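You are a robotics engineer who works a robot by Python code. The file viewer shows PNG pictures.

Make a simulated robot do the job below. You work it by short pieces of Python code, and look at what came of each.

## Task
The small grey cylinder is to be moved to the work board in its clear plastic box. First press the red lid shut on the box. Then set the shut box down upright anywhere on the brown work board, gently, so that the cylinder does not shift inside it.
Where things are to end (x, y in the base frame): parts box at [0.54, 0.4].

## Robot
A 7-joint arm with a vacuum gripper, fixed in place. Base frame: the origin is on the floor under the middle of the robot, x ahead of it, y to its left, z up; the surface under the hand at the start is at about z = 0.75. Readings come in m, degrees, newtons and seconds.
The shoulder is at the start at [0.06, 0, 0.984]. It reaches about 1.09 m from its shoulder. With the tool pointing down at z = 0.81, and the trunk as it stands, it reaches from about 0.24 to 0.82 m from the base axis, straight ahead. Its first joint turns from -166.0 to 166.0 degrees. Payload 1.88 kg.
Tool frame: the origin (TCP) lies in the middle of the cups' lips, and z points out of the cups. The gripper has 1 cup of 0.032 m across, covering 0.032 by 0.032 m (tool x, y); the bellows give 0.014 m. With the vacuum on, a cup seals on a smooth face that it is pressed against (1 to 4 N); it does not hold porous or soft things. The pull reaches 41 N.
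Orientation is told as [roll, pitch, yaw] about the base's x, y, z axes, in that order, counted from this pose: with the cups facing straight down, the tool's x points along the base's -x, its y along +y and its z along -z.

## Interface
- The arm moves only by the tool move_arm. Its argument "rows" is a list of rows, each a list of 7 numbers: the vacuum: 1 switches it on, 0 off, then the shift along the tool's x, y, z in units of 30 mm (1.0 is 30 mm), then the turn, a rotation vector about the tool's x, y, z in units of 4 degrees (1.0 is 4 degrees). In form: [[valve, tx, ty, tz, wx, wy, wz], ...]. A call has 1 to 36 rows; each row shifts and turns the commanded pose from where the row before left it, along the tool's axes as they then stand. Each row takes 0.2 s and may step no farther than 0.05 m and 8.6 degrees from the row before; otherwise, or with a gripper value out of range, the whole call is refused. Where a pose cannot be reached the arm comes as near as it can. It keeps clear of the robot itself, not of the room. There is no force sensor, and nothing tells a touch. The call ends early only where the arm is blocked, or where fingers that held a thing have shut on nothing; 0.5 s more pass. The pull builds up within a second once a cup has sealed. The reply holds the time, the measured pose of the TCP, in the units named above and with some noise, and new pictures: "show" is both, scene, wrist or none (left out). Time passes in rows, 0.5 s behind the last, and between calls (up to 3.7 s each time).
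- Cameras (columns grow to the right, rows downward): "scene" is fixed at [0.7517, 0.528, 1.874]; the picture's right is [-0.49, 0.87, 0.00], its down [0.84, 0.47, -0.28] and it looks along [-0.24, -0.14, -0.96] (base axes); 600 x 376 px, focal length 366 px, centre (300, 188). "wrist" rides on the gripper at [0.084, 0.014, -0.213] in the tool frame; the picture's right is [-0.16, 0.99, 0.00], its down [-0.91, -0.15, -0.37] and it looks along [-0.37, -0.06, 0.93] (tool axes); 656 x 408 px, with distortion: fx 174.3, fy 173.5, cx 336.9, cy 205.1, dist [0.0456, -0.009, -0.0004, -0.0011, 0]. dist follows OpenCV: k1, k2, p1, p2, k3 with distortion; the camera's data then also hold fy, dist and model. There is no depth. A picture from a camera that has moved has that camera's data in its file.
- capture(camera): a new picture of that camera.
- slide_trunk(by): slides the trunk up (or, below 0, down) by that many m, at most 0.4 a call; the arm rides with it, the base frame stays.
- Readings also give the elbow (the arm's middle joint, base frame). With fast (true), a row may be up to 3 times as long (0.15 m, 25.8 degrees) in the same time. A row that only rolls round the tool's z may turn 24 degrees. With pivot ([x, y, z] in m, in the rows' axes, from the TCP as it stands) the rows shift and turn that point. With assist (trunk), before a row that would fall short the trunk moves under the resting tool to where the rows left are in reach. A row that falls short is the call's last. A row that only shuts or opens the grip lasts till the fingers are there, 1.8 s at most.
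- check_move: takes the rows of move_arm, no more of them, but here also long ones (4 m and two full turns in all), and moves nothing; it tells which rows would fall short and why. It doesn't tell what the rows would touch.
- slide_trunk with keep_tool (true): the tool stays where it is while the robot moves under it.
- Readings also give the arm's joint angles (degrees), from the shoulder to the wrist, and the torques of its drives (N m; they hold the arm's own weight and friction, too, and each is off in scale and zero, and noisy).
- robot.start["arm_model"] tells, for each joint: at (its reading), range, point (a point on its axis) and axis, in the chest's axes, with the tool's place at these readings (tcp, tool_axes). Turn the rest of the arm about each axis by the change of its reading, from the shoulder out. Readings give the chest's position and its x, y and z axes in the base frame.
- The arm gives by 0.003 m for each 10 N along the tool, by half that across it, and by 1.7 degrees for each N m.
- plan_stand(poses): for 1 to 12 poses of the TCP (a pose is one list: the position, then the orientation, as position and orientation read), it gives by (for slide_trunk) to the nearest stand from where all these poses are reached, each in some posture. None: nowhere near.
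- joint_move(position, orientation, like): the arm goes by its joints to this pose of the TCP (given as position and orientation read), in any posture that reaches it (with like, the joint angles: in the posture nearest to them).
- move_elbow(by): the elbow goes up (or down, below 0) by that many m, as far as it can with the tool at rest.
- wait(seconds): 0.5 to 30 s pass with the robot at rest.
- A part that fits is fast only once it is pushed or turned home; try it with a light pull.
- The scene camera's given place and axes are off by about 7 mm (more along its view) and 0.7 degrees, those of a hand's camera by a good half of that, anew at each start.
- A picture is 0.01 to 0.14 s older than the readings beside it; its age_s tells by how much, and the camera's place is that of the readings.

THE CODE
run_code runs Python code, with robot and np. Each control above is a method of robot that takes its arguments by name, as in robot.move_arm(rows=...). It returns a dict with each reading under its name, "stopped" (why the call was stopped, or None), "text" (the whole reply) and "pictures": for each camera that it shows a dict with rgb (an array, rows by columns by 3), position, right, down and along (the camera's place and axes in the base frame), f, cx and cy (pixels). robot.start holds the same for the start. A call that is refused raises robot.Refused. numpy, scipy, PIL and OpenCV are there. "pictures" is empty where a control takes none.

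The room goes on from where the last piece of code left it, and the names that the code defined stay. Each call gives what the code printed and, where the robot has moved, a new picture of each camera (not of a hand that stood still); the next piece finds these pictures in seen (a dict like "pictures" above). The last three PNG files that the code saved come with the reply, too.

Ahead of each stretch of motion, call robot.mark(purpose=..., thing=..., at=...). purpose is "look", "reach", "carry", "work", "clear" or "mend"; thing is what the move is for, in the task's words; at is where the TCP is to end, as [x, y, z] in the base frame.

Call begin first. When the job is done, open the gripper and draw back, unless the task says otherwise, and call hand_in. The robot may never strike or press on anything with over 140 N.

Request:
begin()

```text
The code runs in /workdir/runs/start0.
time: 0.0
position: [0.4028, 0.2581, 1.072]
orientation: [0.0, 0.1, 0.0]
joint angles: [-36.9, 0.4, 0.6, 95.1, -31.3, 101.1, 5.6]
joint torques: [0.15, -12.11, -13.22, -10.52, 0.0, -0.05, 0.04]
elbow: [0.0982, 0.0236, 1.3779]
trunk travel left (down, up): [-0.427, 0.163]
chest position: [0.0001, 0.0003, 0.9834]
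chest axes: [[1.0, 0.0004, -0.0001], [-0.0004, 1.0, -0.0007], [0.0001, 0.0007, 1.0]]
at 0 s; pictures: scene, wrist
```

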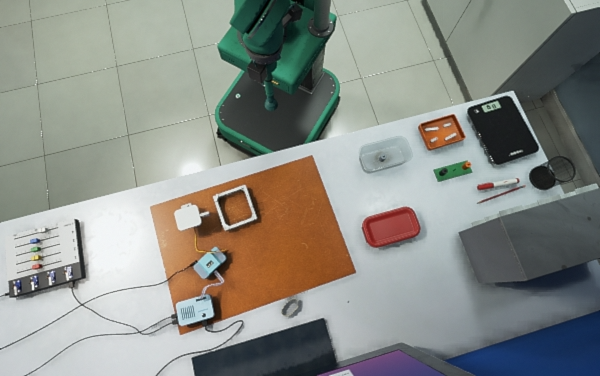

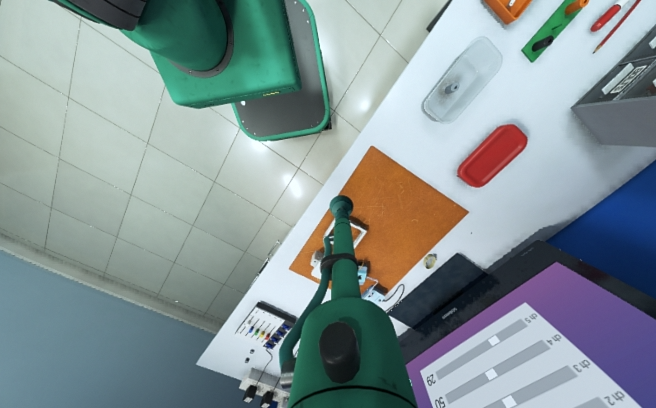

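```python
import numpy as np, cv2
from PIL import Image
s=robot.start
for k,v in s.items():
    if k!='pictures': print(k, v)
for c,p in s['pictures'].items():
    print(c,{k:v for k,v in p.items() if k!='rgb'})
sc=s['pictures']['scene']; wr=s['pictures']['wrist']
def crop(p,box,f,name):
    im=Image.fromarray(p['rgb']).crop(box)
    im=im.resize((im.width*f,im.height*f),Image.BICUBIC); im.save(name)
crop(sc,(330,110,480,270),7,'a.png')
crop(wr,(400,20,560,200),6,'b.png')
crop(sc,(130,130,440,350),4,'c.png')
```

```text
stopped None
text time: 0.0
position: [0.4028, 0.2581, 1.072]
orientation: [0.0, 0.1, 0.0]
joint angles: [-36.9, 0.4, 0.6, 95.1, -31.3, 101.1, 5.6]
joint torques: [0.15, -12.11, -13.22, -10.52, 0.0, -0.05, 0.04]
elbow: [0.0982, 0.0236, 1.3779]
trunk travel left (down, up): [-0.427, 0.163]
chest position: [0.0001, 0.0003, 0.9834]
chest axes: [[1.0, 0.0004, -0.0001], [-0.0004, 1.0, -0.0007], [0.0001, 0.0007, 1.0]]
time 0.0
position [0.4028, 0.2581, 1.072]
orientation [0.0, 0.1, 0.0]
joint angles [-36.9, 0.4, 0.6, 95.1, -31.3, 101.1, 5.6]
joint torques [0.15, -12.11, -13.22, -10.52, 0.0, -0.05, 0.04]
elbow [0.0982, 0.0236, 1.3779]
trunk travel left (down, up) [-0.427, 0.163]
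chest position [0.0001, 0.0003, 0.9834]
chest axes [[1.0, 0.0004, -0.0001], [-0.0004, 1.0, -0.0007], [0.0001, 0.0007, 1.0]]
arm_model {'at': [-36.91, 0.36, 0.57, 95.14, -31.29, 101.1, 5.59], 'range': [[-164.0, 164.0], [-84.0, 118.0], [-26.0, 95.0], [2.0, 147.0], [-164.0, 164.0], [-164.0, 164.0], [-172.0, 172.0]], 'point': [[0.0599, -0.0006, -0.1724], [0.0599, -0.0007, 0.0006], [0.0609, -0.0001, 0.1989], [0.095, 0.0254, 0.3965], [0.1957, 0.101, 0.4229], [0.4025, 0.2563, 0.3955], [0.4025, 0.2564, 0.3255]], 'axis': [[0.0001, 0.0007, -1.0], [-0.6006, 0.7996, 0.0005], [-0.6006, 0.7996, 0.0005], [-0.6006, 0.7996, 0.0005], [0.7951, 0.5973, -0.1052], [-0.0847, 0.8622, -0.4995], [0.0001, 0.0008, -1.0]], 'slides': [False, False, False, False, False, False, False], 'tcp': [0.4025, 0.2566, 0.0895], 'tool_axes': [[-1.0, -0.0004, -0.0001], [-0.0004, 1.0, 0.0008], [0.0001, 0.0008, -1.0]]}
scene {'position': array([0.7517, 0.528 , 1.874 ]), 'right': array([-0.4892,  0.8722,  0.    ]), 'down': array([ 0.8383,  0.4702, -0.2761]), 'along': array([-0.2408, -0.135 , -0.9611]), 'f': 366.3, 'cx': 300.0, 'cy': 188.0, 'age_s': 0.035}
wrist {'position': array([0.319 , 0.2724, 1.2857]), 'right': array([1.650e-01, 9.863e-01, 3.000e-04]), 'down': array([ 0.9146, -0.1532,  0.3742]), 'along': array([ 0.3692, -0.0614, -0.9274]), 'f': 174.3, 'cx': 336.9, 'cy': 205.1, 'fy': 173.5, 'dist': array([ 0.0456, -0.009 , -0.0004, -0.0011,  0.    ]), 'model': 'radial', 'age_s': 0.045}
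at 0 s; pictures: a.png, b.png, c.png
```

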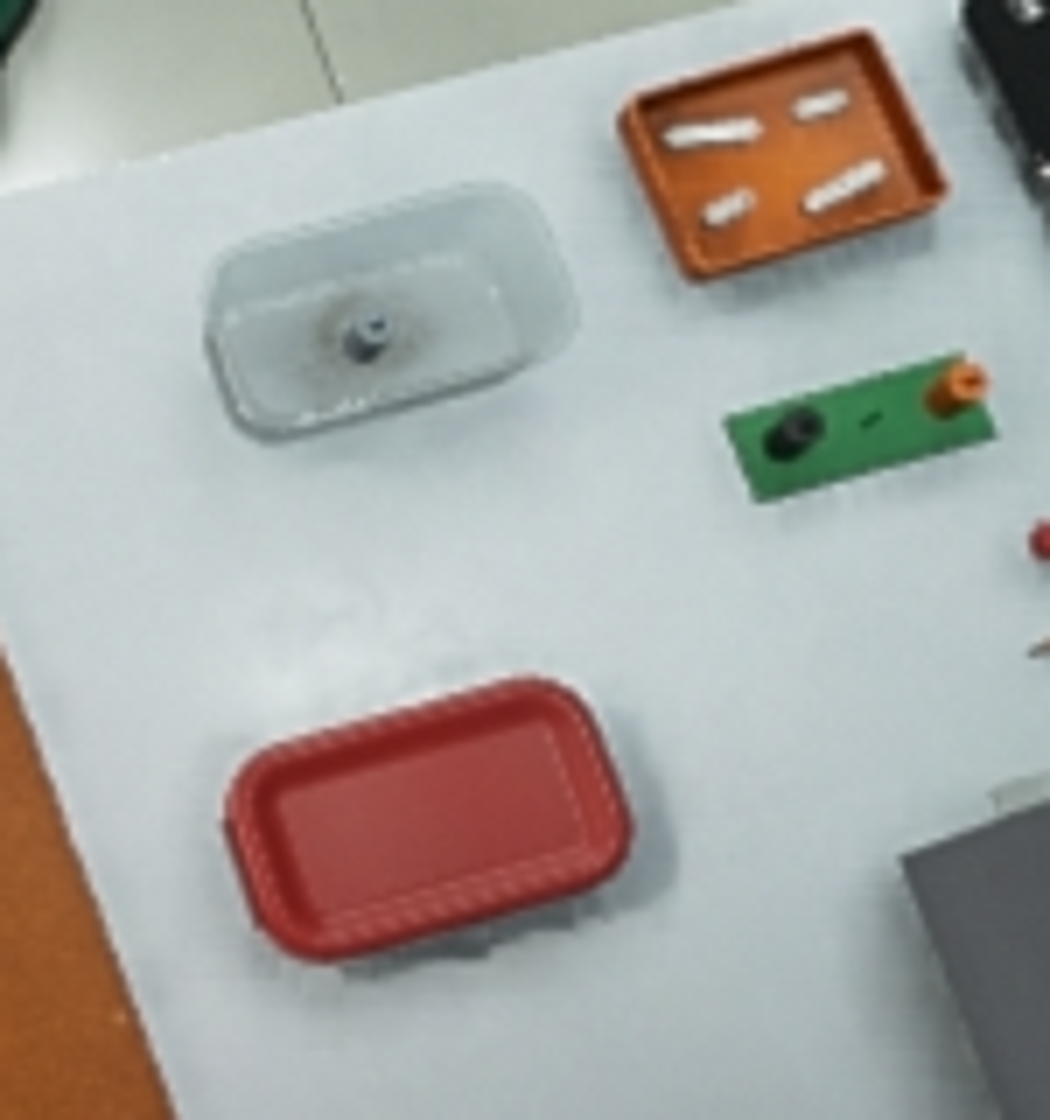

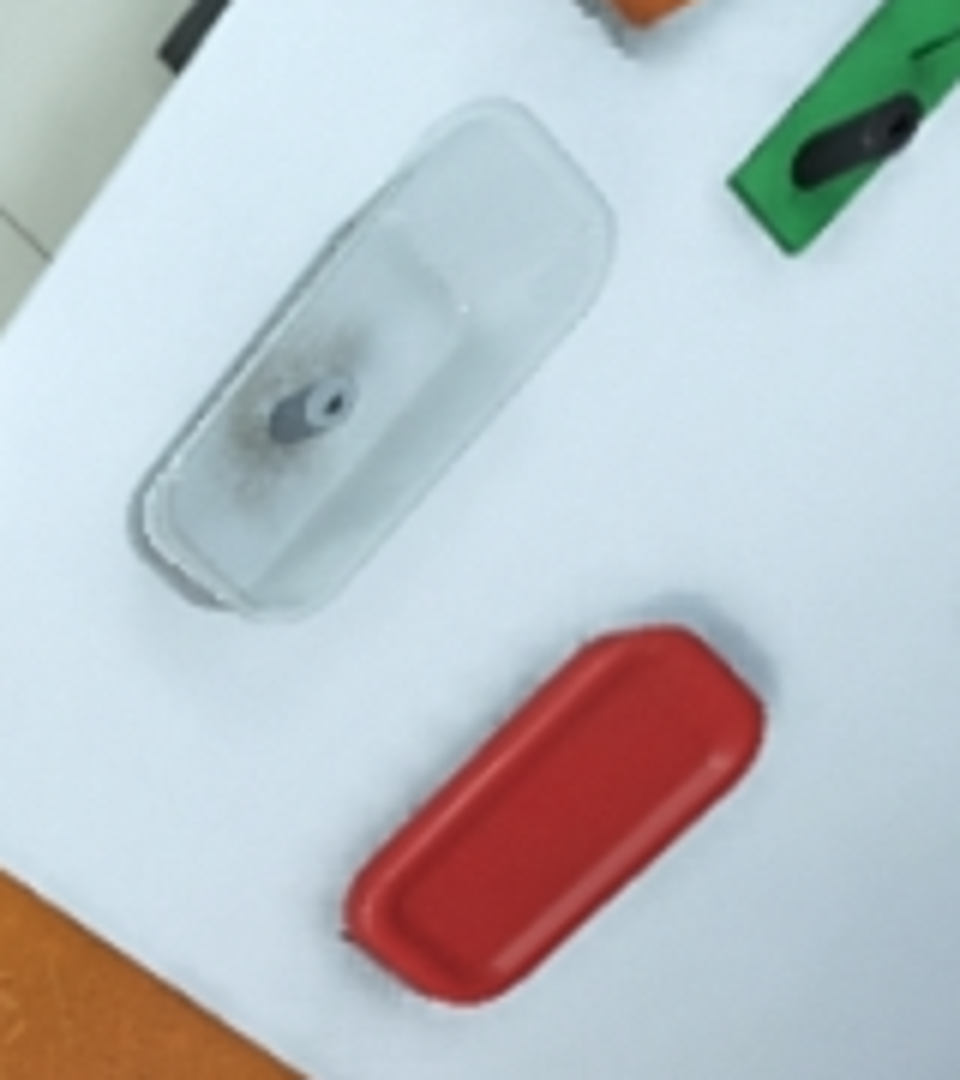

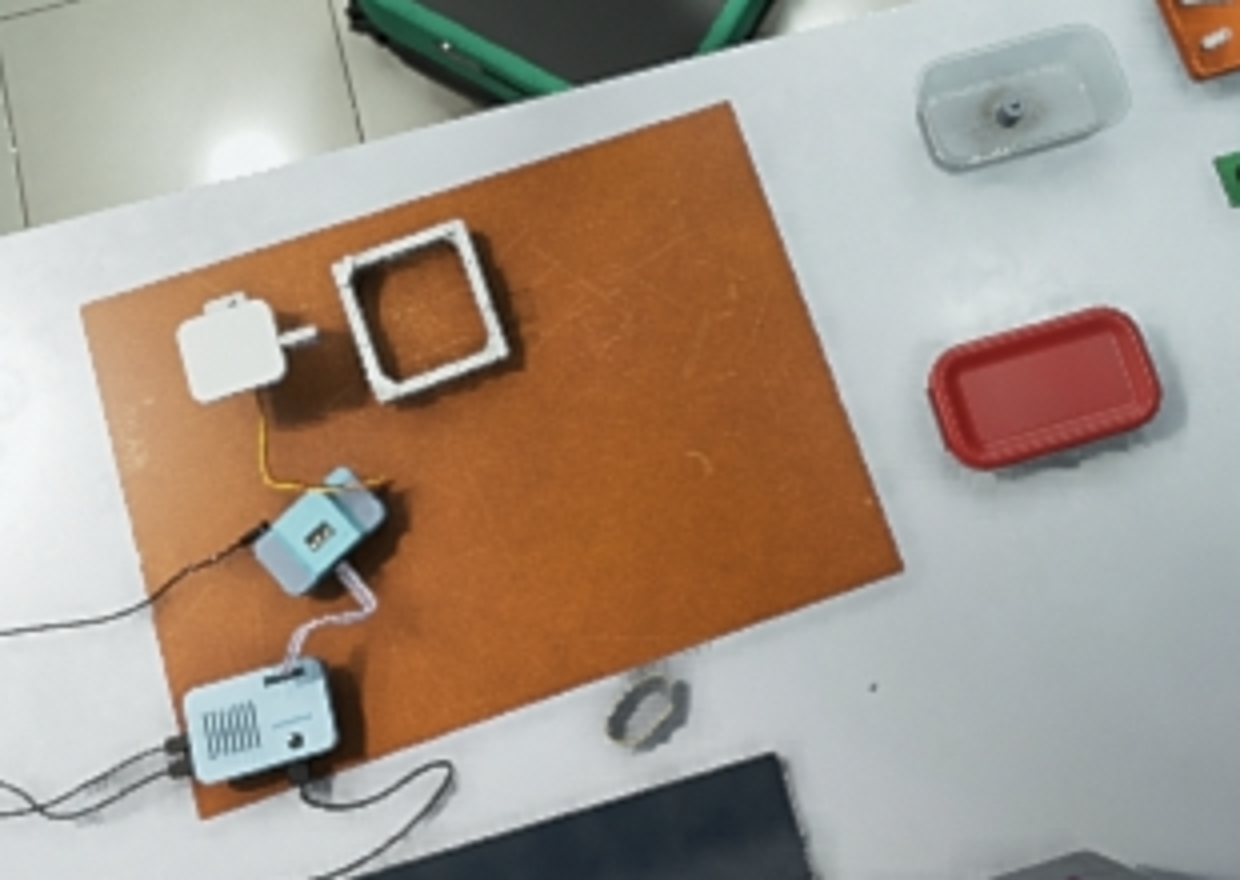

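```python
def ray(p,u,v):
    if 'dist' in p:
        K=np.array([[p['f'],0,p['cx']],[0,p['fy'],p['cy']],[0,0,1]])
        x,y=cv2.undistortPointsIter(np.array([[[u,v]]],float),K,np.array(p['dist']),None,None,(3,50,1e-9))[0,0]
    else:
        x=(u-p['cx'])/p['f']; y=(v-p['cy'])/p['f']
    d=p['along']+x*p['right']+y*p['down']
    return d/np.linalg.norm(d)
def onz(p,u,v,z):
    d=ray(p,u,v); return p['position']+d*(z-p['position'][2])/d[2]
def proj(p,X):
    X=np.atleast_2d(X)-p['position']
    x=X@p['right']/(X@p['along']); y=X@p['down']/(X@p['along'])
    if 'dist' in p:
        k1,k2,p1,p2,k3=p['dist']; r2=x*x+y*y
        g=1+k1*r2+k2*r2**2+k3*r2**3
        xd=x*g+2*p1*x*y+p2*(r2+2*x*x); yd=y*g+p1*(r2+2*y*y)+2*p2*x*y
        return np.c_[xd*p['f']+p['cx'],yd*p['fy']+p['cy']]
    return np.c_[x*p['f']+p['cx'],y*p['f']+p['cy']]
def tri(obs):
    A=np.zeros((3,3));b=np.zeros(3)
    for p,u,v in obs:
        d=ray(p,u,v);M=np.eye(3)-np.outer(d,d);A+=M;b+=M@p['position']
    X=np.linalg.solve(A,b)
    return X,[np.linalg.norm(np.cross(X-p['position'],ray(p,u,v))) for p,u,v in obs]
def avgcap(cam,n=6):
    ps=[]
    for i in range(n):
        r=robot.capture(camera=cam); ps.append(r['pictures'][cam])
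    q=dict(ps[-1]); q['rgbf']=np.mean([p['rgb'].astype(float) for p in ps],0); q['rgb']=q['rgbf'].round().astype(np.uint8)
    for k in ['position','right','down','along']: q[k]=np.mean([p[k] for p in ps],0)
    q['all']=ps; q['r']=r
    return q
np.set_printoptions(precision=4,suppress=True,linewidth=150)
S0=avgcap('scene'); W0=avgcap('wrist')
print(W0['r']['text'])
print([p['position'] for p in W0['all']])
pairs={'boardNR':((130+730/4,130+100/4),(372,146)),'boardFR':((130+904/4,130+570/4),(469,212)),
'cyltop':((330+374/7,110+326/7),(400+332/6,20+403/6)),
'green1':((330+724/7,110+417/7),(400+727/6,20+182/6)),'green2':((330+757/7,110+503/7),(400+793/6,20+256/6)),
'lid':((330+428/7,110+818/7),(400+560/6,20+815/6)),'boardNL':((130+80/4,130+306/4),(289,268))}
for k,(a,b) in pairs.items():
    print(k,tri([(S0,*a),(W0,*b)]),onz(S0,*a,.75),onz(W0,*b,.75))
crop(S0,(345,125,425,185),14,'a.png')
crop(W0,(410,25,515,135),10,'b.png')
crop(W0,(445,110,540,200),10,'c.png')
```

```text
taken
[array([0.319 , 0.2724, 1.2857]), array([0.319 , 0.2724, 1.2857]), array([0.319 , 0.2724, 1.2857]), array([0.319 , 0.2724, 1.2857]), array([0.319 , 0.2724, 1.2857]), array([0.319 , 0.2724, 1.2857])]
boardNR (array([0.3642, 0.3589, 0.7891]), [np.float64(0.0024995217013775886), np.float64(0.0024995217013776116)]) [0.3519 0.3508 0.75  ] [0.3662 0.3679 0.75  ]
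boardFR (array([0.6182, 0.6452, 0.7711]), [np.float64(0.0029322731469498407), np.float64(0.0029322731469499626)]) [0.6177 0.6452 0.75  ] [0.6287 0.6631 0.75  ]
cyltop (array([0.2682, 0.5546, 0.8056]), [np.float64(4.1626612126346455e-05), np.float64(4.1626612126302606e-05)]) [0.2431 0.5559 0.75  ] [0.2623 0.5873 0.75  ]
green1 (array([0.2179, 0.7119, 0.773 ]), [np.float64(0.002209000567279347), np.float64(0.0022090005672794305)]) [0.2045 0.7167 0.75  ] [0.2155 0.7299 0.75  ]
green2 (array([0.2468, 0.7418, 0.7721]), [np.float64(0.001274322819384784), np.float64(0.0012743228193847613)]) [0.2354 0.7466 0.75  ] [0.2449 0.7609 0.75  ]
lid (array([0.4481, 0.6753, 0.7879]), [np.float64(0.0042201573679851055), np.float64(0.004220157367984977)]) [0.4412 0.6777 0.75  ] [0.4549 0.7097 0.75  ]
boardNL (array([0.7539, 0.0061, 0.7622]), [np.float64(0.011030136702639555), np.float64(0.011030136702639658)]) [ 0.7539 -0.012   0.75  ] [0.7601 0.0125 0.75  ]
at 0 s; pictures: a.png, b.png, c.png
```

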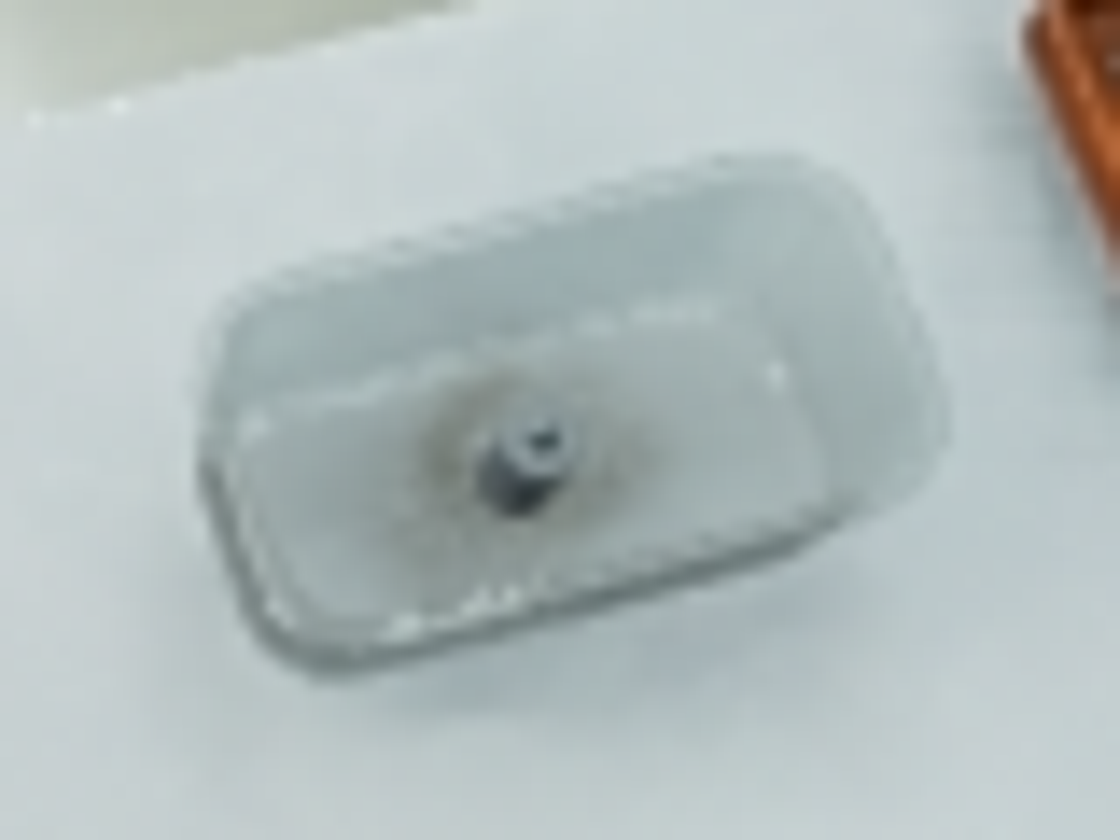

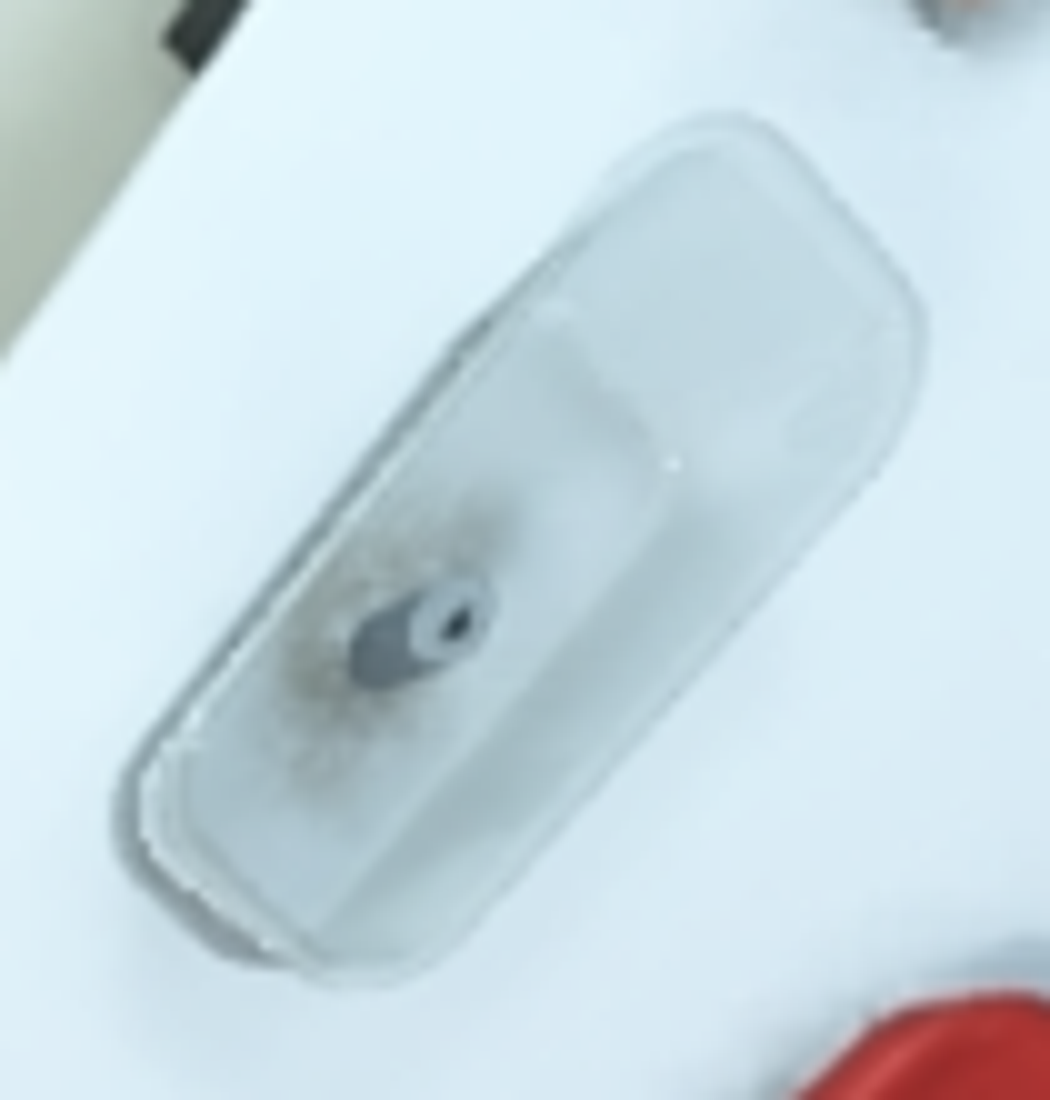

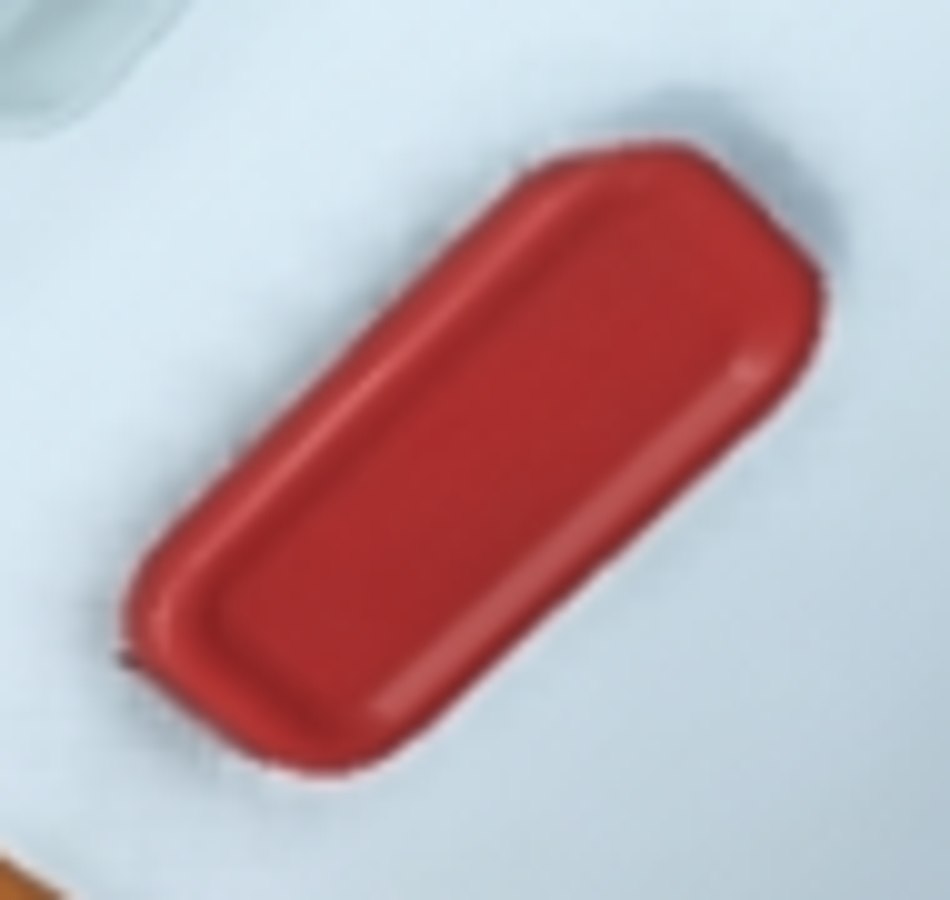

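```python
def rect(p,z,x0,x1,y0,y1,res=0.0005):
    xs=np.arange(x0,x1,res)+res/2; ys=np.arange(y0,y1,res)+res/2
    X,Y=np.meshgrid(xs,ys,indexing='ij')
    uv=proj(p,np.c_[X.ravel(),Y.ravel(),np.full(X.size,z)])-0.5
    src=p.get('rgbf',p['rgb']).astype(np.float32)
    im=cv2.remap(src,uv[:,0].reshape(X.shape).astype(np.float32),uv[:,1].reshape(X.shape).astype(np.float32),cv2.INTER_CUBIC)
    return np.clip(im,0,255).astype(np.uint8)
def grid(im,x0,y0,res,step=0.05):
    im=im.copy()
    for x in np.arange(np.ceil(x0/step)*step,x0+im.shape[0]*res,step):
        r=int(round((x-x0)/res)); cv2.line(im,(0,r),(im.shape[1],r),(0,0,255),1); cv2.putText(im,'x%.2f'%x,(2,r-2),0,0.45,(0,0,255))
    for y in np.arange(np.ceil(y0/step)*step,y0+im.shape[1]*res,step):
        c=int(round((y-y0)/res)); cv2.line(im,(c,0),(c,im.shape[0]),(0,0,255),1); cv2.putText(im,'y%.2f'%y,(c+2,12),0,0.45,(0,0,255))
    return im
Image.fromarray(grid(rect(S0,.765,.15,.70,.25,.85),.15,.25,.0005)).save('a.png')
Image.fromarray(grid(rect(W0,.765,.15,.70,.25,.85),.15,.25,.0005)).save('b.png')
crop(W0,(310,180,380,250),12,'c.png')
print(proj(W0,np.array(s['position'])))
for P in ([.448,.68,.76],[.45,.69,.76],[.455,.70,.76],[.44,.67,.76]):
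    for yaw in (0,):
        try: print(P,yaw,robot.plan_stand(poses=[P+[0,0,yaw],[P[0],P[1],.88,0,0,yaw],[.26,.57,.8,0,0,yaw],[.54,.4,.8,0,0,yaw]])['text'])
        except Exception as e: print(e)
```

```text
[[336.6414 204.2459]]
[0.448, 0.68, 0.76] 0 by: None
[0.45, 0.69, 0.76] 0 by: None
[0.455, 0.7, 0.76] 0 by: None
[0.44, 0.67, 0.76] 0 by: None
at 0 s; pictures: scene, wrist, a.png, b.png, c.png
```

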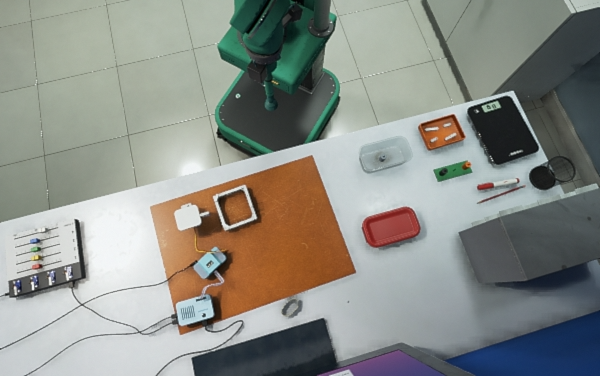

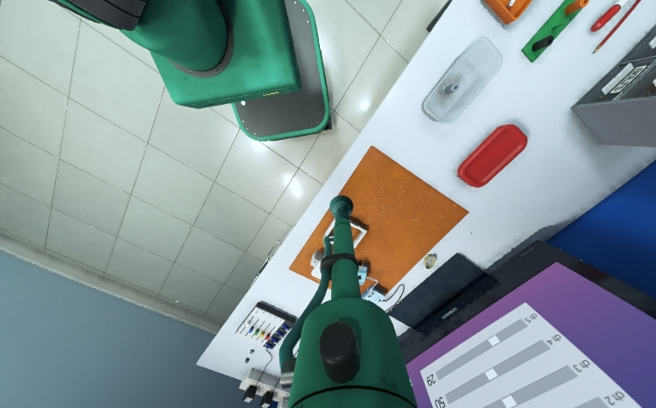

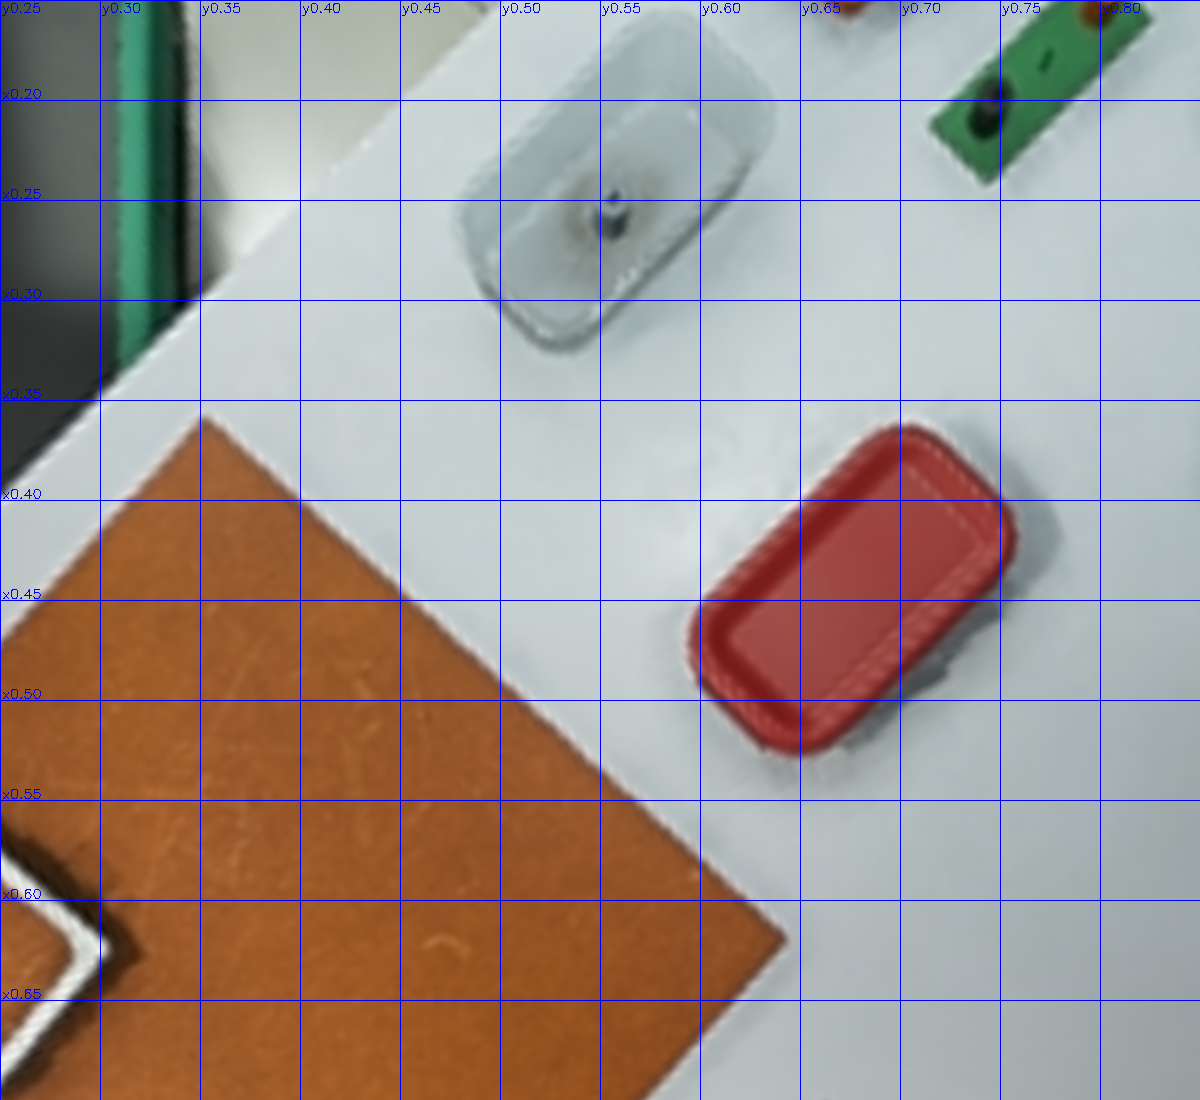

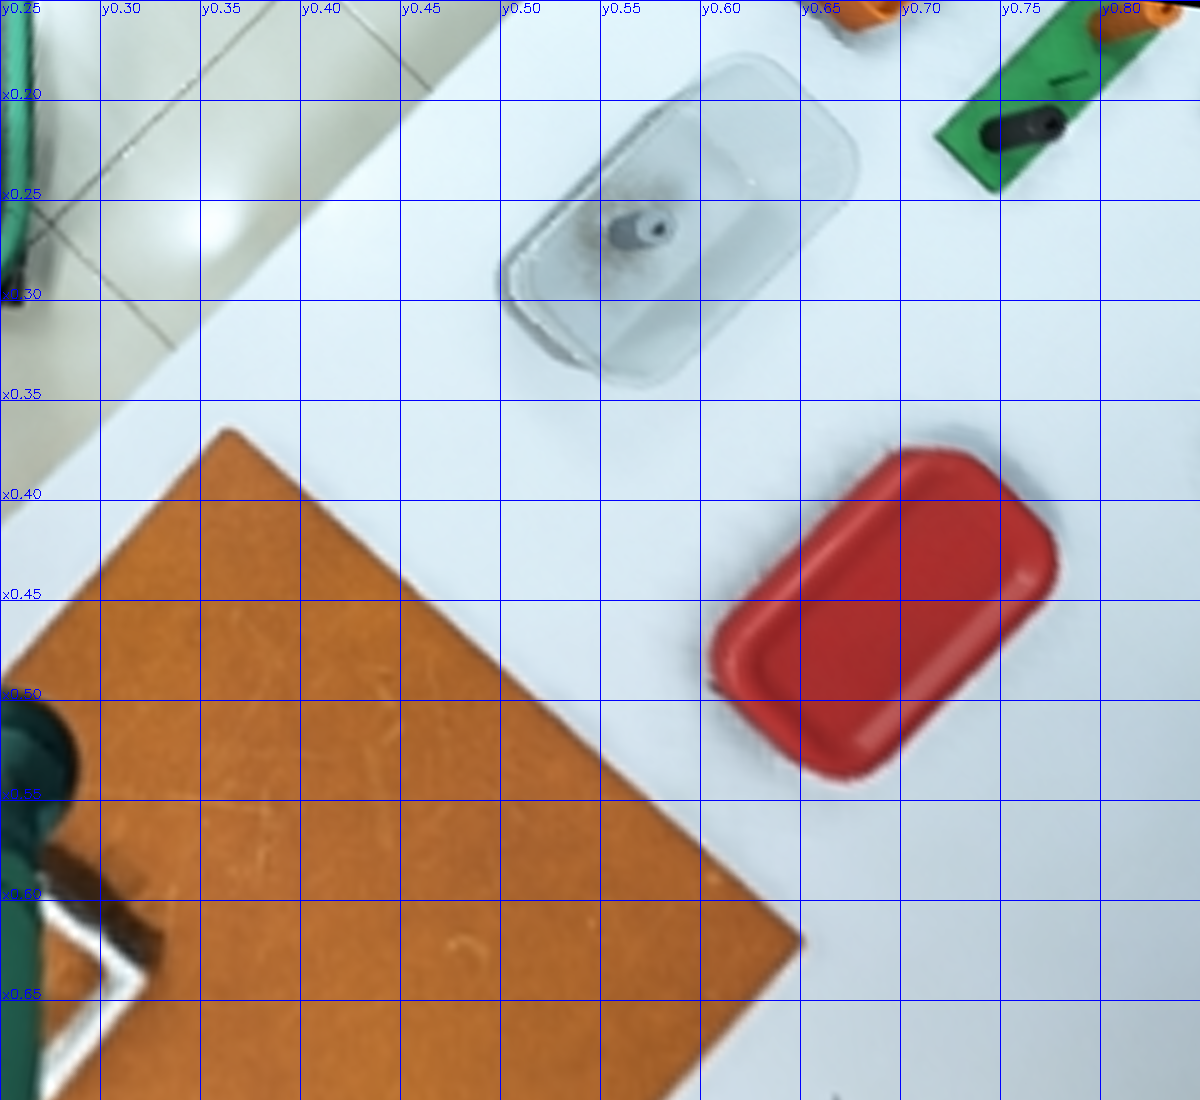

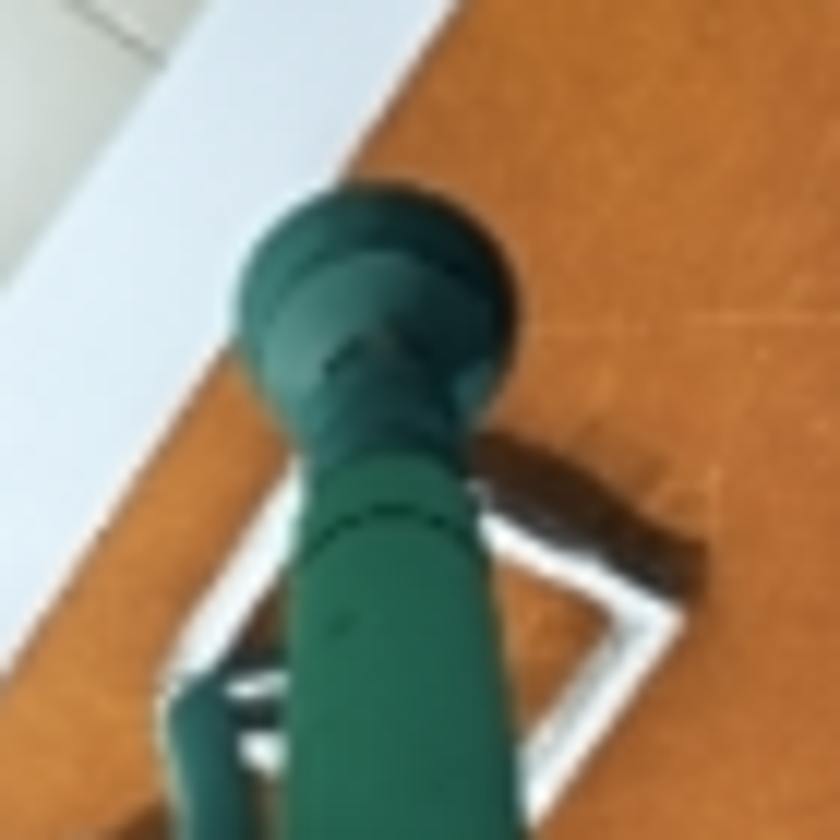

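```python
from scipy.spatial.transform import Rotation as Rot
am=s['arm_model']
pt=np.array(am['point']); print(np.linalg.norm(np.diff(pt,axis=0),axis=1), np.linalg.norm(pt[5]-pt[3]))
u=np.array([.385,.675]);u/=np.linalg.norm(u)
for r in (.75,.76,.765,.77,.775,.78,.785):
    xy=np.array([.06,0])+u*r
    out=[]
    for z in (.755,.78,.82,.85):
        out.append(robot.plan_stand(poses=[[float(xy[0]),float(xy[1]),z,0,0,30]])['text'])
    print(r,xy,out)
R0=np.diag([-1.,1,-1])
def Rof(o): return Rot.from_euler('xyz',o,degrees=True).as_matrix()@R0
def longrow(P0,o0,P1,o1,valve=0):
    Ra,Rb=Rof(o0),Rof(o1)
    return [valve]+list(Ra.T@(np.array(P1)-P0)/.03)+list(Rot.from_matrix(Ra.T@Rb).as_rotvec(degrees=True)/4)
for r in (.76,.77,.777,.785):
    xy=np.array([.06,0])+u*r
    print(r,robot.check_move(rows=[[float(v) for v in longrow(np.array(s['position']),s['orientation'],[xy[0],xy[1],.76],[0,0,40])]])['text'])
```

```text
[0.173  0.1983 0.2021 0.1287 0.2601 0.07  ] 0.38454136318476845
0.75 [0.4316 0.6515] ['by: None', 'by: None', 'by: None', 'by: None']
0.76 [0.4365 0.6602] ['by: None', 'by: None', 'by: None', 'by: None']
0.765 [0.439  0.6645] ['by: None', 'by: None', 'by: None', 'by: None']
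0.77 [0.4415 0.6689] ['by: None', 'by: None', 'by: None', 'by: None']
0.775 [0.444  0.6732] ['by: None', 'by: None', 'by: None', 'by: None']
0.78 [0.4464 0.6775] ['by: None', 'by: None', 'by: None', 'by: None']
0.785 [0.4489 0.6819] ['by: None', 'by: None', 'by: None', 'by: None']
0.76 every row is in reach
0.77 every row is in reach
0.777 every row is in reach
0.785 every row is in reach
at 0 s; pictures: scene, wrist
```

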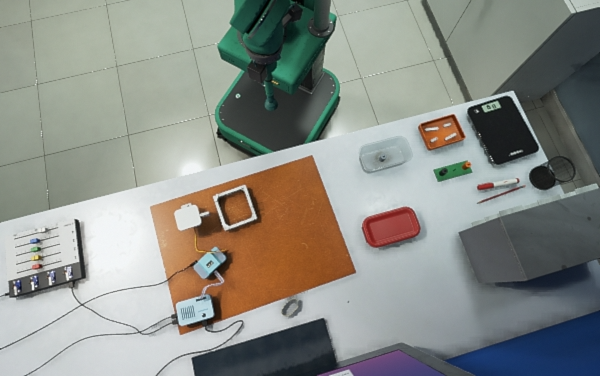

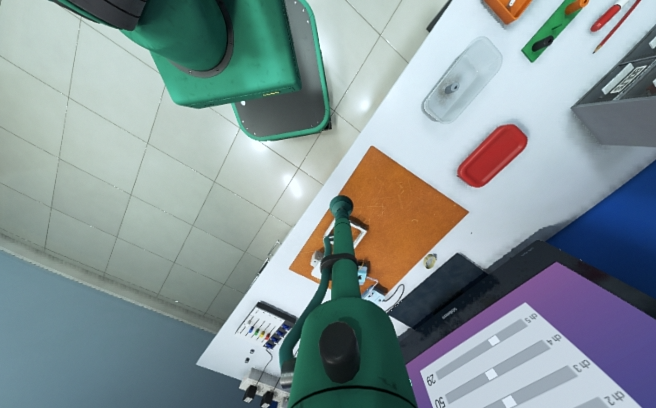

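```python
for r in (.6,.7,.72,.73,.74,.745):
    xy=np.array([.06,0])+u*r
    print(r,[robot.plan_stand(poses=[[float(xy[0]),float(xy[1]),z,0,0,30]])['text'] for z in (.76,.82)])
for z in (.76,.80,.85,.90):
  for r in (.76,.77,.78,.79,.80,.82):
    xy=np.array([.06,0])+u*r
    print(z,r,robot.check_move(rows=[[float(v) for v in longrow(np.array(s['position']),s['orientation'],[xy[0],xy[1],z],[0,0,40])]])['text'])
```

```text
0.6 ['by: 0.0', 'by: 0.0']
0.7 ['by: 0.0', 'by: 0.1']
0.72 ['by: 0.0', 'by: 0.1']
0.73 ['by: 0.0', 'by: 0.1']
0.74 ['by: 0.0', 'by: 0.1']
0.745 ['by: 0.1', 'by: None']
0.76 0.76 every row is in reach
0.76 0.77 every row is in reach
0.76 0.78 every row is in reach
0.76 0.79 would fall short: row 1 (row 1: the arm is stretched; short by 0.011 m and 1.0 degrees; no clear posture reaches the last pose from here; it does with the tool turned by [15.0, -1.0, 0.0] degrees about the base axes; with assist the robot looks for a place from which the rows are in reach)
0.76 0.8 would fall short: row 1 (row 1: the arm is stretched; short by 0.026 m and 2.0 degrees; no clear posture reaches the last pose from here; it does with the tool turned by [10.0, -11.0, 0.0] degrees about the base axes; with assist the robot looks for a place from which the rows are in reach)
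0.76 0.82 would fall short: row 1 (row 1: the arm is stretched; short by 0.053 m and 3.0 degrees; no clear posture reaches the last pose from here; it does with the tool turned by [30.0, -3.0, 0.0] degrees about the base axes; with assist the robot looks for a place from which the rows are in reach)
0.8 0.76 every row is in reach
0.8 0.77 every row is in reach
0.8 0.78 every row is in reach
0.8 0.79 would fall short: row 1 (row 1: the arm is stretched; short by 0.019 m and 1.0 degrees; no clear posture reaches the last pose from here; it does with the tool turned by [15.0, -1.0, 0.0] degrees about the base axes; with assist the robot looks for a place from which the rows are in reach)
0.8 0.8 would fall short: row 1 (row 1: the arm is stretched; short by 0.033 m and 3.0 degrees; no clear posture reaches the last pose from here; it does with the tool turned by [30.0, -3.0, 0.0] degrees about the base axes; with assist the robot looks for a place from which the rows are in reach)
0.8 0.82 would fall short: row 1 (row 1: the arm is stretched; short by 0.06 m and 5.0 degrees; no clear posture reaches the last pose from here; it does with the tool turned by [30.0, -3.0, 0.0] degrees about the base axes; with assist the robot looks for a place from which the rows are in reach)
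0.85 0.76 every row is in reach
0.85 0.77 every row is in reach
0.85 0.78 would fall short: row 1 (row 1: the arm is stretched; short by 0.017 m and 1.0 degrees; the last pose is in reach with the trunk moved by 0.1 m; with assist the robot looks for a place from which the rows are in reach)
0.85 0.79 would fall short: row 1 (row 1: the arm is stretched; short by 0.031 m and 3.0 degrees; no clear posture reaches the last pose from here; it does with the tool turned by [30.0, -3.0, 0.0] degrees about the base axes; with assist the robot looks for a place from which the rows are in reach)
0.85 0.8 would fall short: row 1 (row 1: the arm is stretched; short by 0.045 m and 4.0 degrees; no clear posture reaches the last pose from here; it does with the tool turned by [30.0, -3.0, 0.0] degrees about the base axes; with assist the robot looks for a place from which the rows are in reach)
0.85 0.82 would fall short: row 1 (row 1: the arm is stretched; short by 0.071 m and 6.0 degrees; no clear posture reaches the last pose from here; it does with the tool turned by [30.0, -3.0, 0.0] degrees about the base axes; with assist the robot looks for a place from which the rows are in reach)
0.9 0.76 would fall short: row 1 (row 1: the arm is stretched; short by 0.007 m and 1.0 degrees; the last pose is in reach with the trunk moved by 0.05 m; with assist the robot looks for a place from which the rows are in reach)
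0.9 0.77 would fall short: row 1 (row 1: the arm is stretched; short by 0.021 m and 2.0 degrees; the last pose is in reach with the trunk moved by 0.1 m; with assist the robot looks for a place from which the rows are in reach)
0.9 0.78 would fall short: row 1 (row 1: the arm is stretched; short by 0.033 m and 3.0 degrees; the last pose is in reach with the trunk moved by 0.15 m; with assist the robot looks for a place from which the rows are in reach)
0.9 0.79 would fall short: row 1 (row 1: the arm is stretched; short by 0.047 m and 4.0 degrees; no clear posture reaches the last pose from here; it does with the tool turned by [30.0, -3.0, 0.0] degrees about the base axes; with assist the robot looks for a place from which the rows are in reach)
0.9 0.8 would fall short: row 1 (row 1: the arm is stretched; short by 0.06 m and 5.0 degrees; no clear posture reaches the last pose from here; it does with the tool turned by [30.0, -3.0, 0.0] degrees about the base axes; with assist the robot looks for a place from which the rows are in reach)
0.9 0.82 would fall short: row 1 (row 1: the arm is stretched; short by 0.086 m and 7.0 degrees; no clear posture reaches the last pose from here; it does with the tool turned by [30.0, -3.0, 0.0] degrees about the base axes; with assist the robot looks for a place from which the rows are in reach)
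at 0 s; pictures: scene, wrist
```

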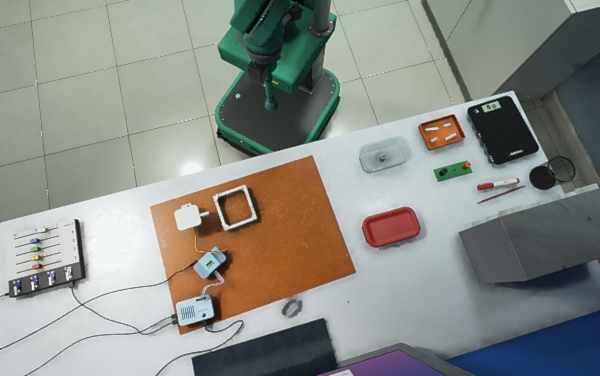

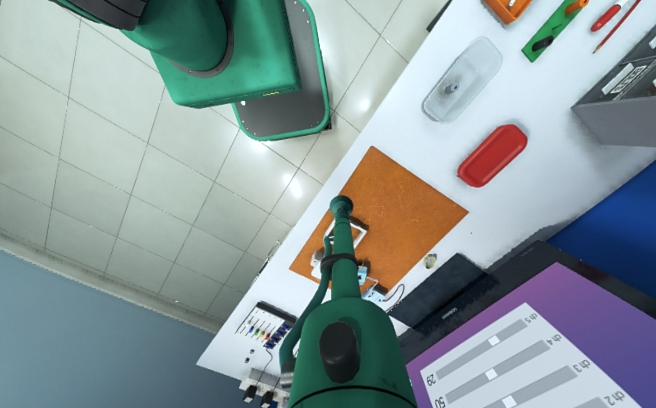

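```python
print('monitor corner',tri([(S0,400,345),(W0,540,240)]),onz(S0,400,345,1.2),onz(S0,400,345,1.0),'grey box',onz(S0,459,231,.75),onz(S0,477,283,.75))
cmdP=np.array([0.403,0.2583,1.0724]); cmdR=Rof([0,0,0])
def rows_for(poses,valve):
    P,R=cmdP.copy(),cmdR.copy(); rows=[]
    for i,(Pn,Rn) in enumerate(poses):
        v=valve[i] if hasattr(valve,'__len__') else valve
        rows.append([int(v)]+[float(x) for x in R.T@(np.array(Pn)-P)/.03]+[float(x) for x in Rot.from_matrix(R.T@Rn).as_rotvec(degrees=True)/4])
        P,R=np.array(Pn,float),Rn
    return rows,P,R
log=[]
def go(poses,valve,show='none',check=True):
    global cmdP,cmdR
    rows,P,R=rows_for(poses,valve)
    if check:
        t=robot.check_move(rows=rows)['text']
        if 'every row is in reach' not in t: print('NOT MOVED',t); return None
    r=robot.move_arm(rows=rows,show=show); cmdP,cmdR=P,R
    log.append((cmdP.copy(),cmdR.copy(),r)); print('cmd',cmdP,'stopped',r['stopped']); print(r['text']); return r
def ease(n):
    t=np.arange(1,n+1)/n; return (1-np.cos(np.pi*t))/2
def bez(ctrl,o1,n):
    from math import comb
    C=[cmdP.copy()]+[np.array(c,float) for c in ctrl]; m=len(C)-1
    R1=cmdR if o1 is None else Rof(o1)
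    rv=Rot.from_matrix(R1@cmdR.T).as_rotvec()
    return [(sum(comb(m,k)*(1-t)**(m-k)*t**k*C[k] for k in range(m+1)),Rot.from_rotvec(rv*t).as_matrix()@cmdR) for t in ease(n)]
robot.mark(purpose='reach',thing='red lid',at=[0.445,0.675,0.757])
r=robot.slide_trunk(by=0.1,keep_tool=True); print(r['text'])
W0b=avgcap('wrist',2); print(W0b['position'],W0b['along'],W0b['right'])
cmdP=cmdP+(W0b['position']-W0['position'])
r=go(bez([[0.425,0.52,0.925]],[0,0,38],11),0)
W1=avgcap('wrist'); S1=avgcap('scene')
print({k:v for k,v in W1.items() if k in('position','right','down','along')})
Image.fromarray(W1['rgb']).resize((1312,816),Image.BICUBIC).save('a.png')
```

```text
monitor corner (array([0.7321, 0.834 , 0.8071]), [np.float64(0.006727760927629317), np.float64(0.0067277609276292635)]) [0.7423 0.7182 1.2   ] [0.7395 0.7747 1.    ] grey box [0.3504 0.866  0.75  ] [0.469  0.9725 0.75  ]
time: 2.1
position: [0.4023, 0.2574, 1.0719]
orientation: [-0.1, 0.2, 0.0]
joint angles: [-36.9, -0.1, 5.4, 105.4, -23.7, 82.3, 13.2]
joint torques: [0.22, -12.82, -14.01, -10.55, -0.06, 0.02, -0.05]
elbow: [0.1039, 0.0326, 1.4756]
trunk travel left (down, up): [-0.527, 0.063]
chest position: [-0.001, 0.0002, 1.0835]
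chest axes: [[1.0, 0.0, -0.0001], [0.0, 1.0, -0.0007], [0.0001, 0.0007, 1.0]]
[0.3196 0.2723 1.285 ] [ 0.3683 -0.0639 -0.9276] [ 0.1641  0.9865 -0.0029]
cmd [0.425 0.52  0.925] stopped None
time: 5.3
position: [0.422, 0.5216, 0.9256]
orientation: [0.1, -0.2, 37.7]
joint angles: [-55.0, 34.5, 7.0, 75.2, -20.7, 74.4, -3.5]
joint torques: [0.43, -25.68, -18.44, -9.8, -0.05, 0.0, -0.04]
elbow: [0.2189, 0.2256, 1.3689]
joints allow a turn about the tool's z of: [170.0, -160.0]
trunk travel left (down, up): [-0.527, 0.063]
chest position: [0.0004, 0.0026, 1.0834]
chest axes: [[1.0, 0.0, -0.0003], [0.0, 1.0, -0.0014], [0.0003, 0.0014, 1.0]]
{'position': array([0.3498, 0.4799, 1.139 ]), 'right': array([-0.4731,  0.881 ,  0.002 ]), 'down': array([0.8162, 0.4374, 0.3776]), 'along': array([ 0.3317,  0.1803, -0.926 ])}
at 5 s; pictures: scene, wrist, a.png
```

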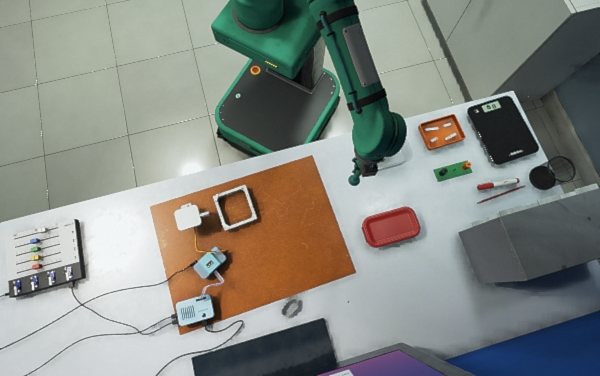

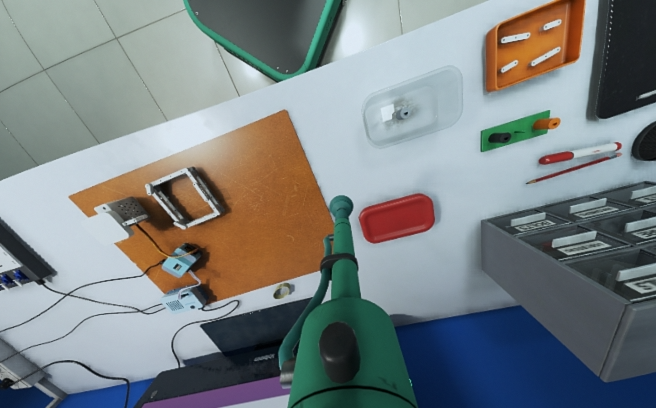

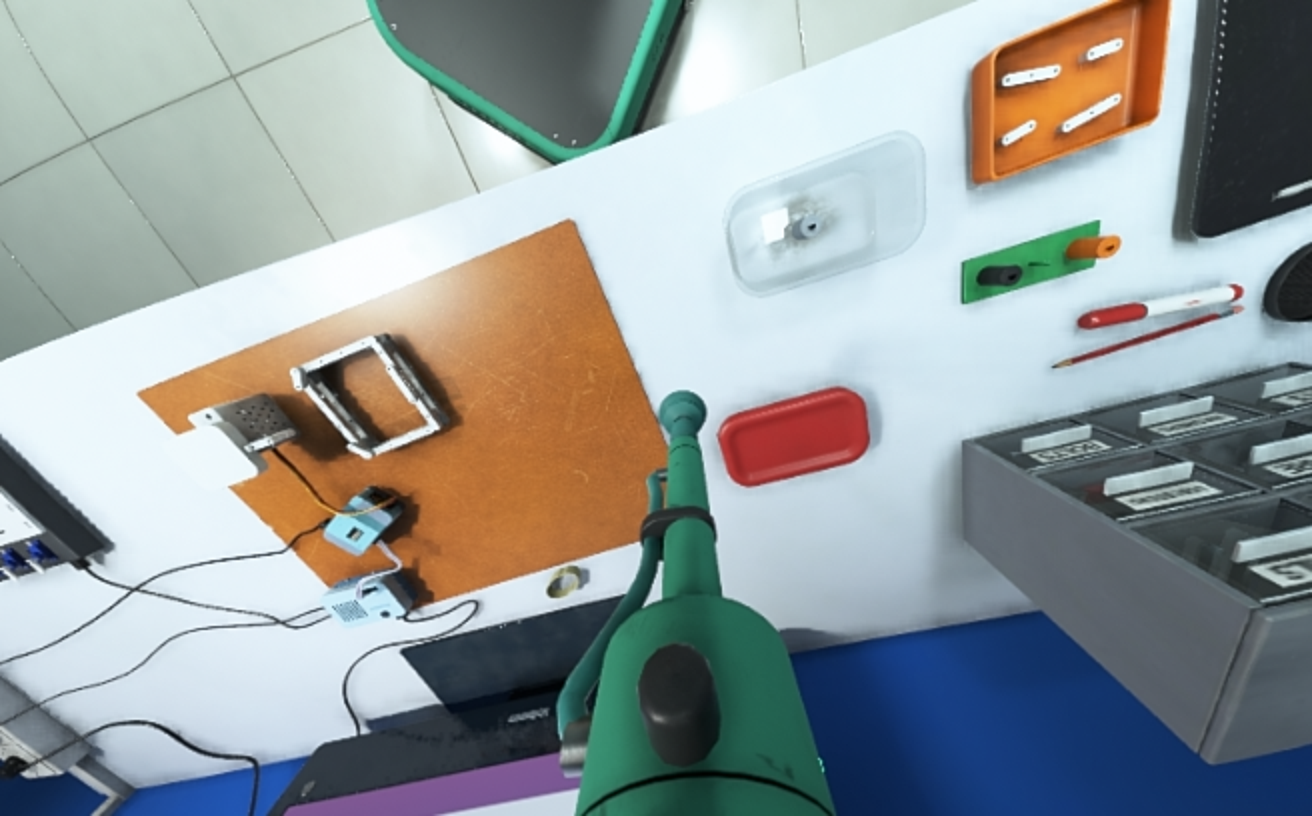

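```python
print(W1['r'].keys())
crop(W1,(350,55,475,155),10,'a.png')
crop(W1,(320,180,445,255),10,'b.png')
Image.fromarray(grid(rect(W1,.755,.05,.80,-.05,.90,.0008),.05,-.05,.0008)).save('c.png')
for W,r in ((W0,s),(W1,log[-1][2])):
    R=Rof(r['orientation']); print(R.T@(W['position']-r['position']),R.T@W['right'],R.T@W['down'],R.T@W['along'])
```

```text
dict_keys(['stopped', 'text', 'taken', 'pictures'])
[ 0.0842  0.0143 -0.2136] [-0.165   0.9863 -0.0006] [-0.9139 -0.1532 -0.3758] [-0.3708 -0.0614  0.9268]
[ 0.0819  0.0115 -0.2137] [-0.1644  0.9864  0.0003] [-0.9146 -0.1524 -0.3747] [-0.3695 -0.0618  0.9272]
at 5 s; pictures: a.png, b.png, c.png
```

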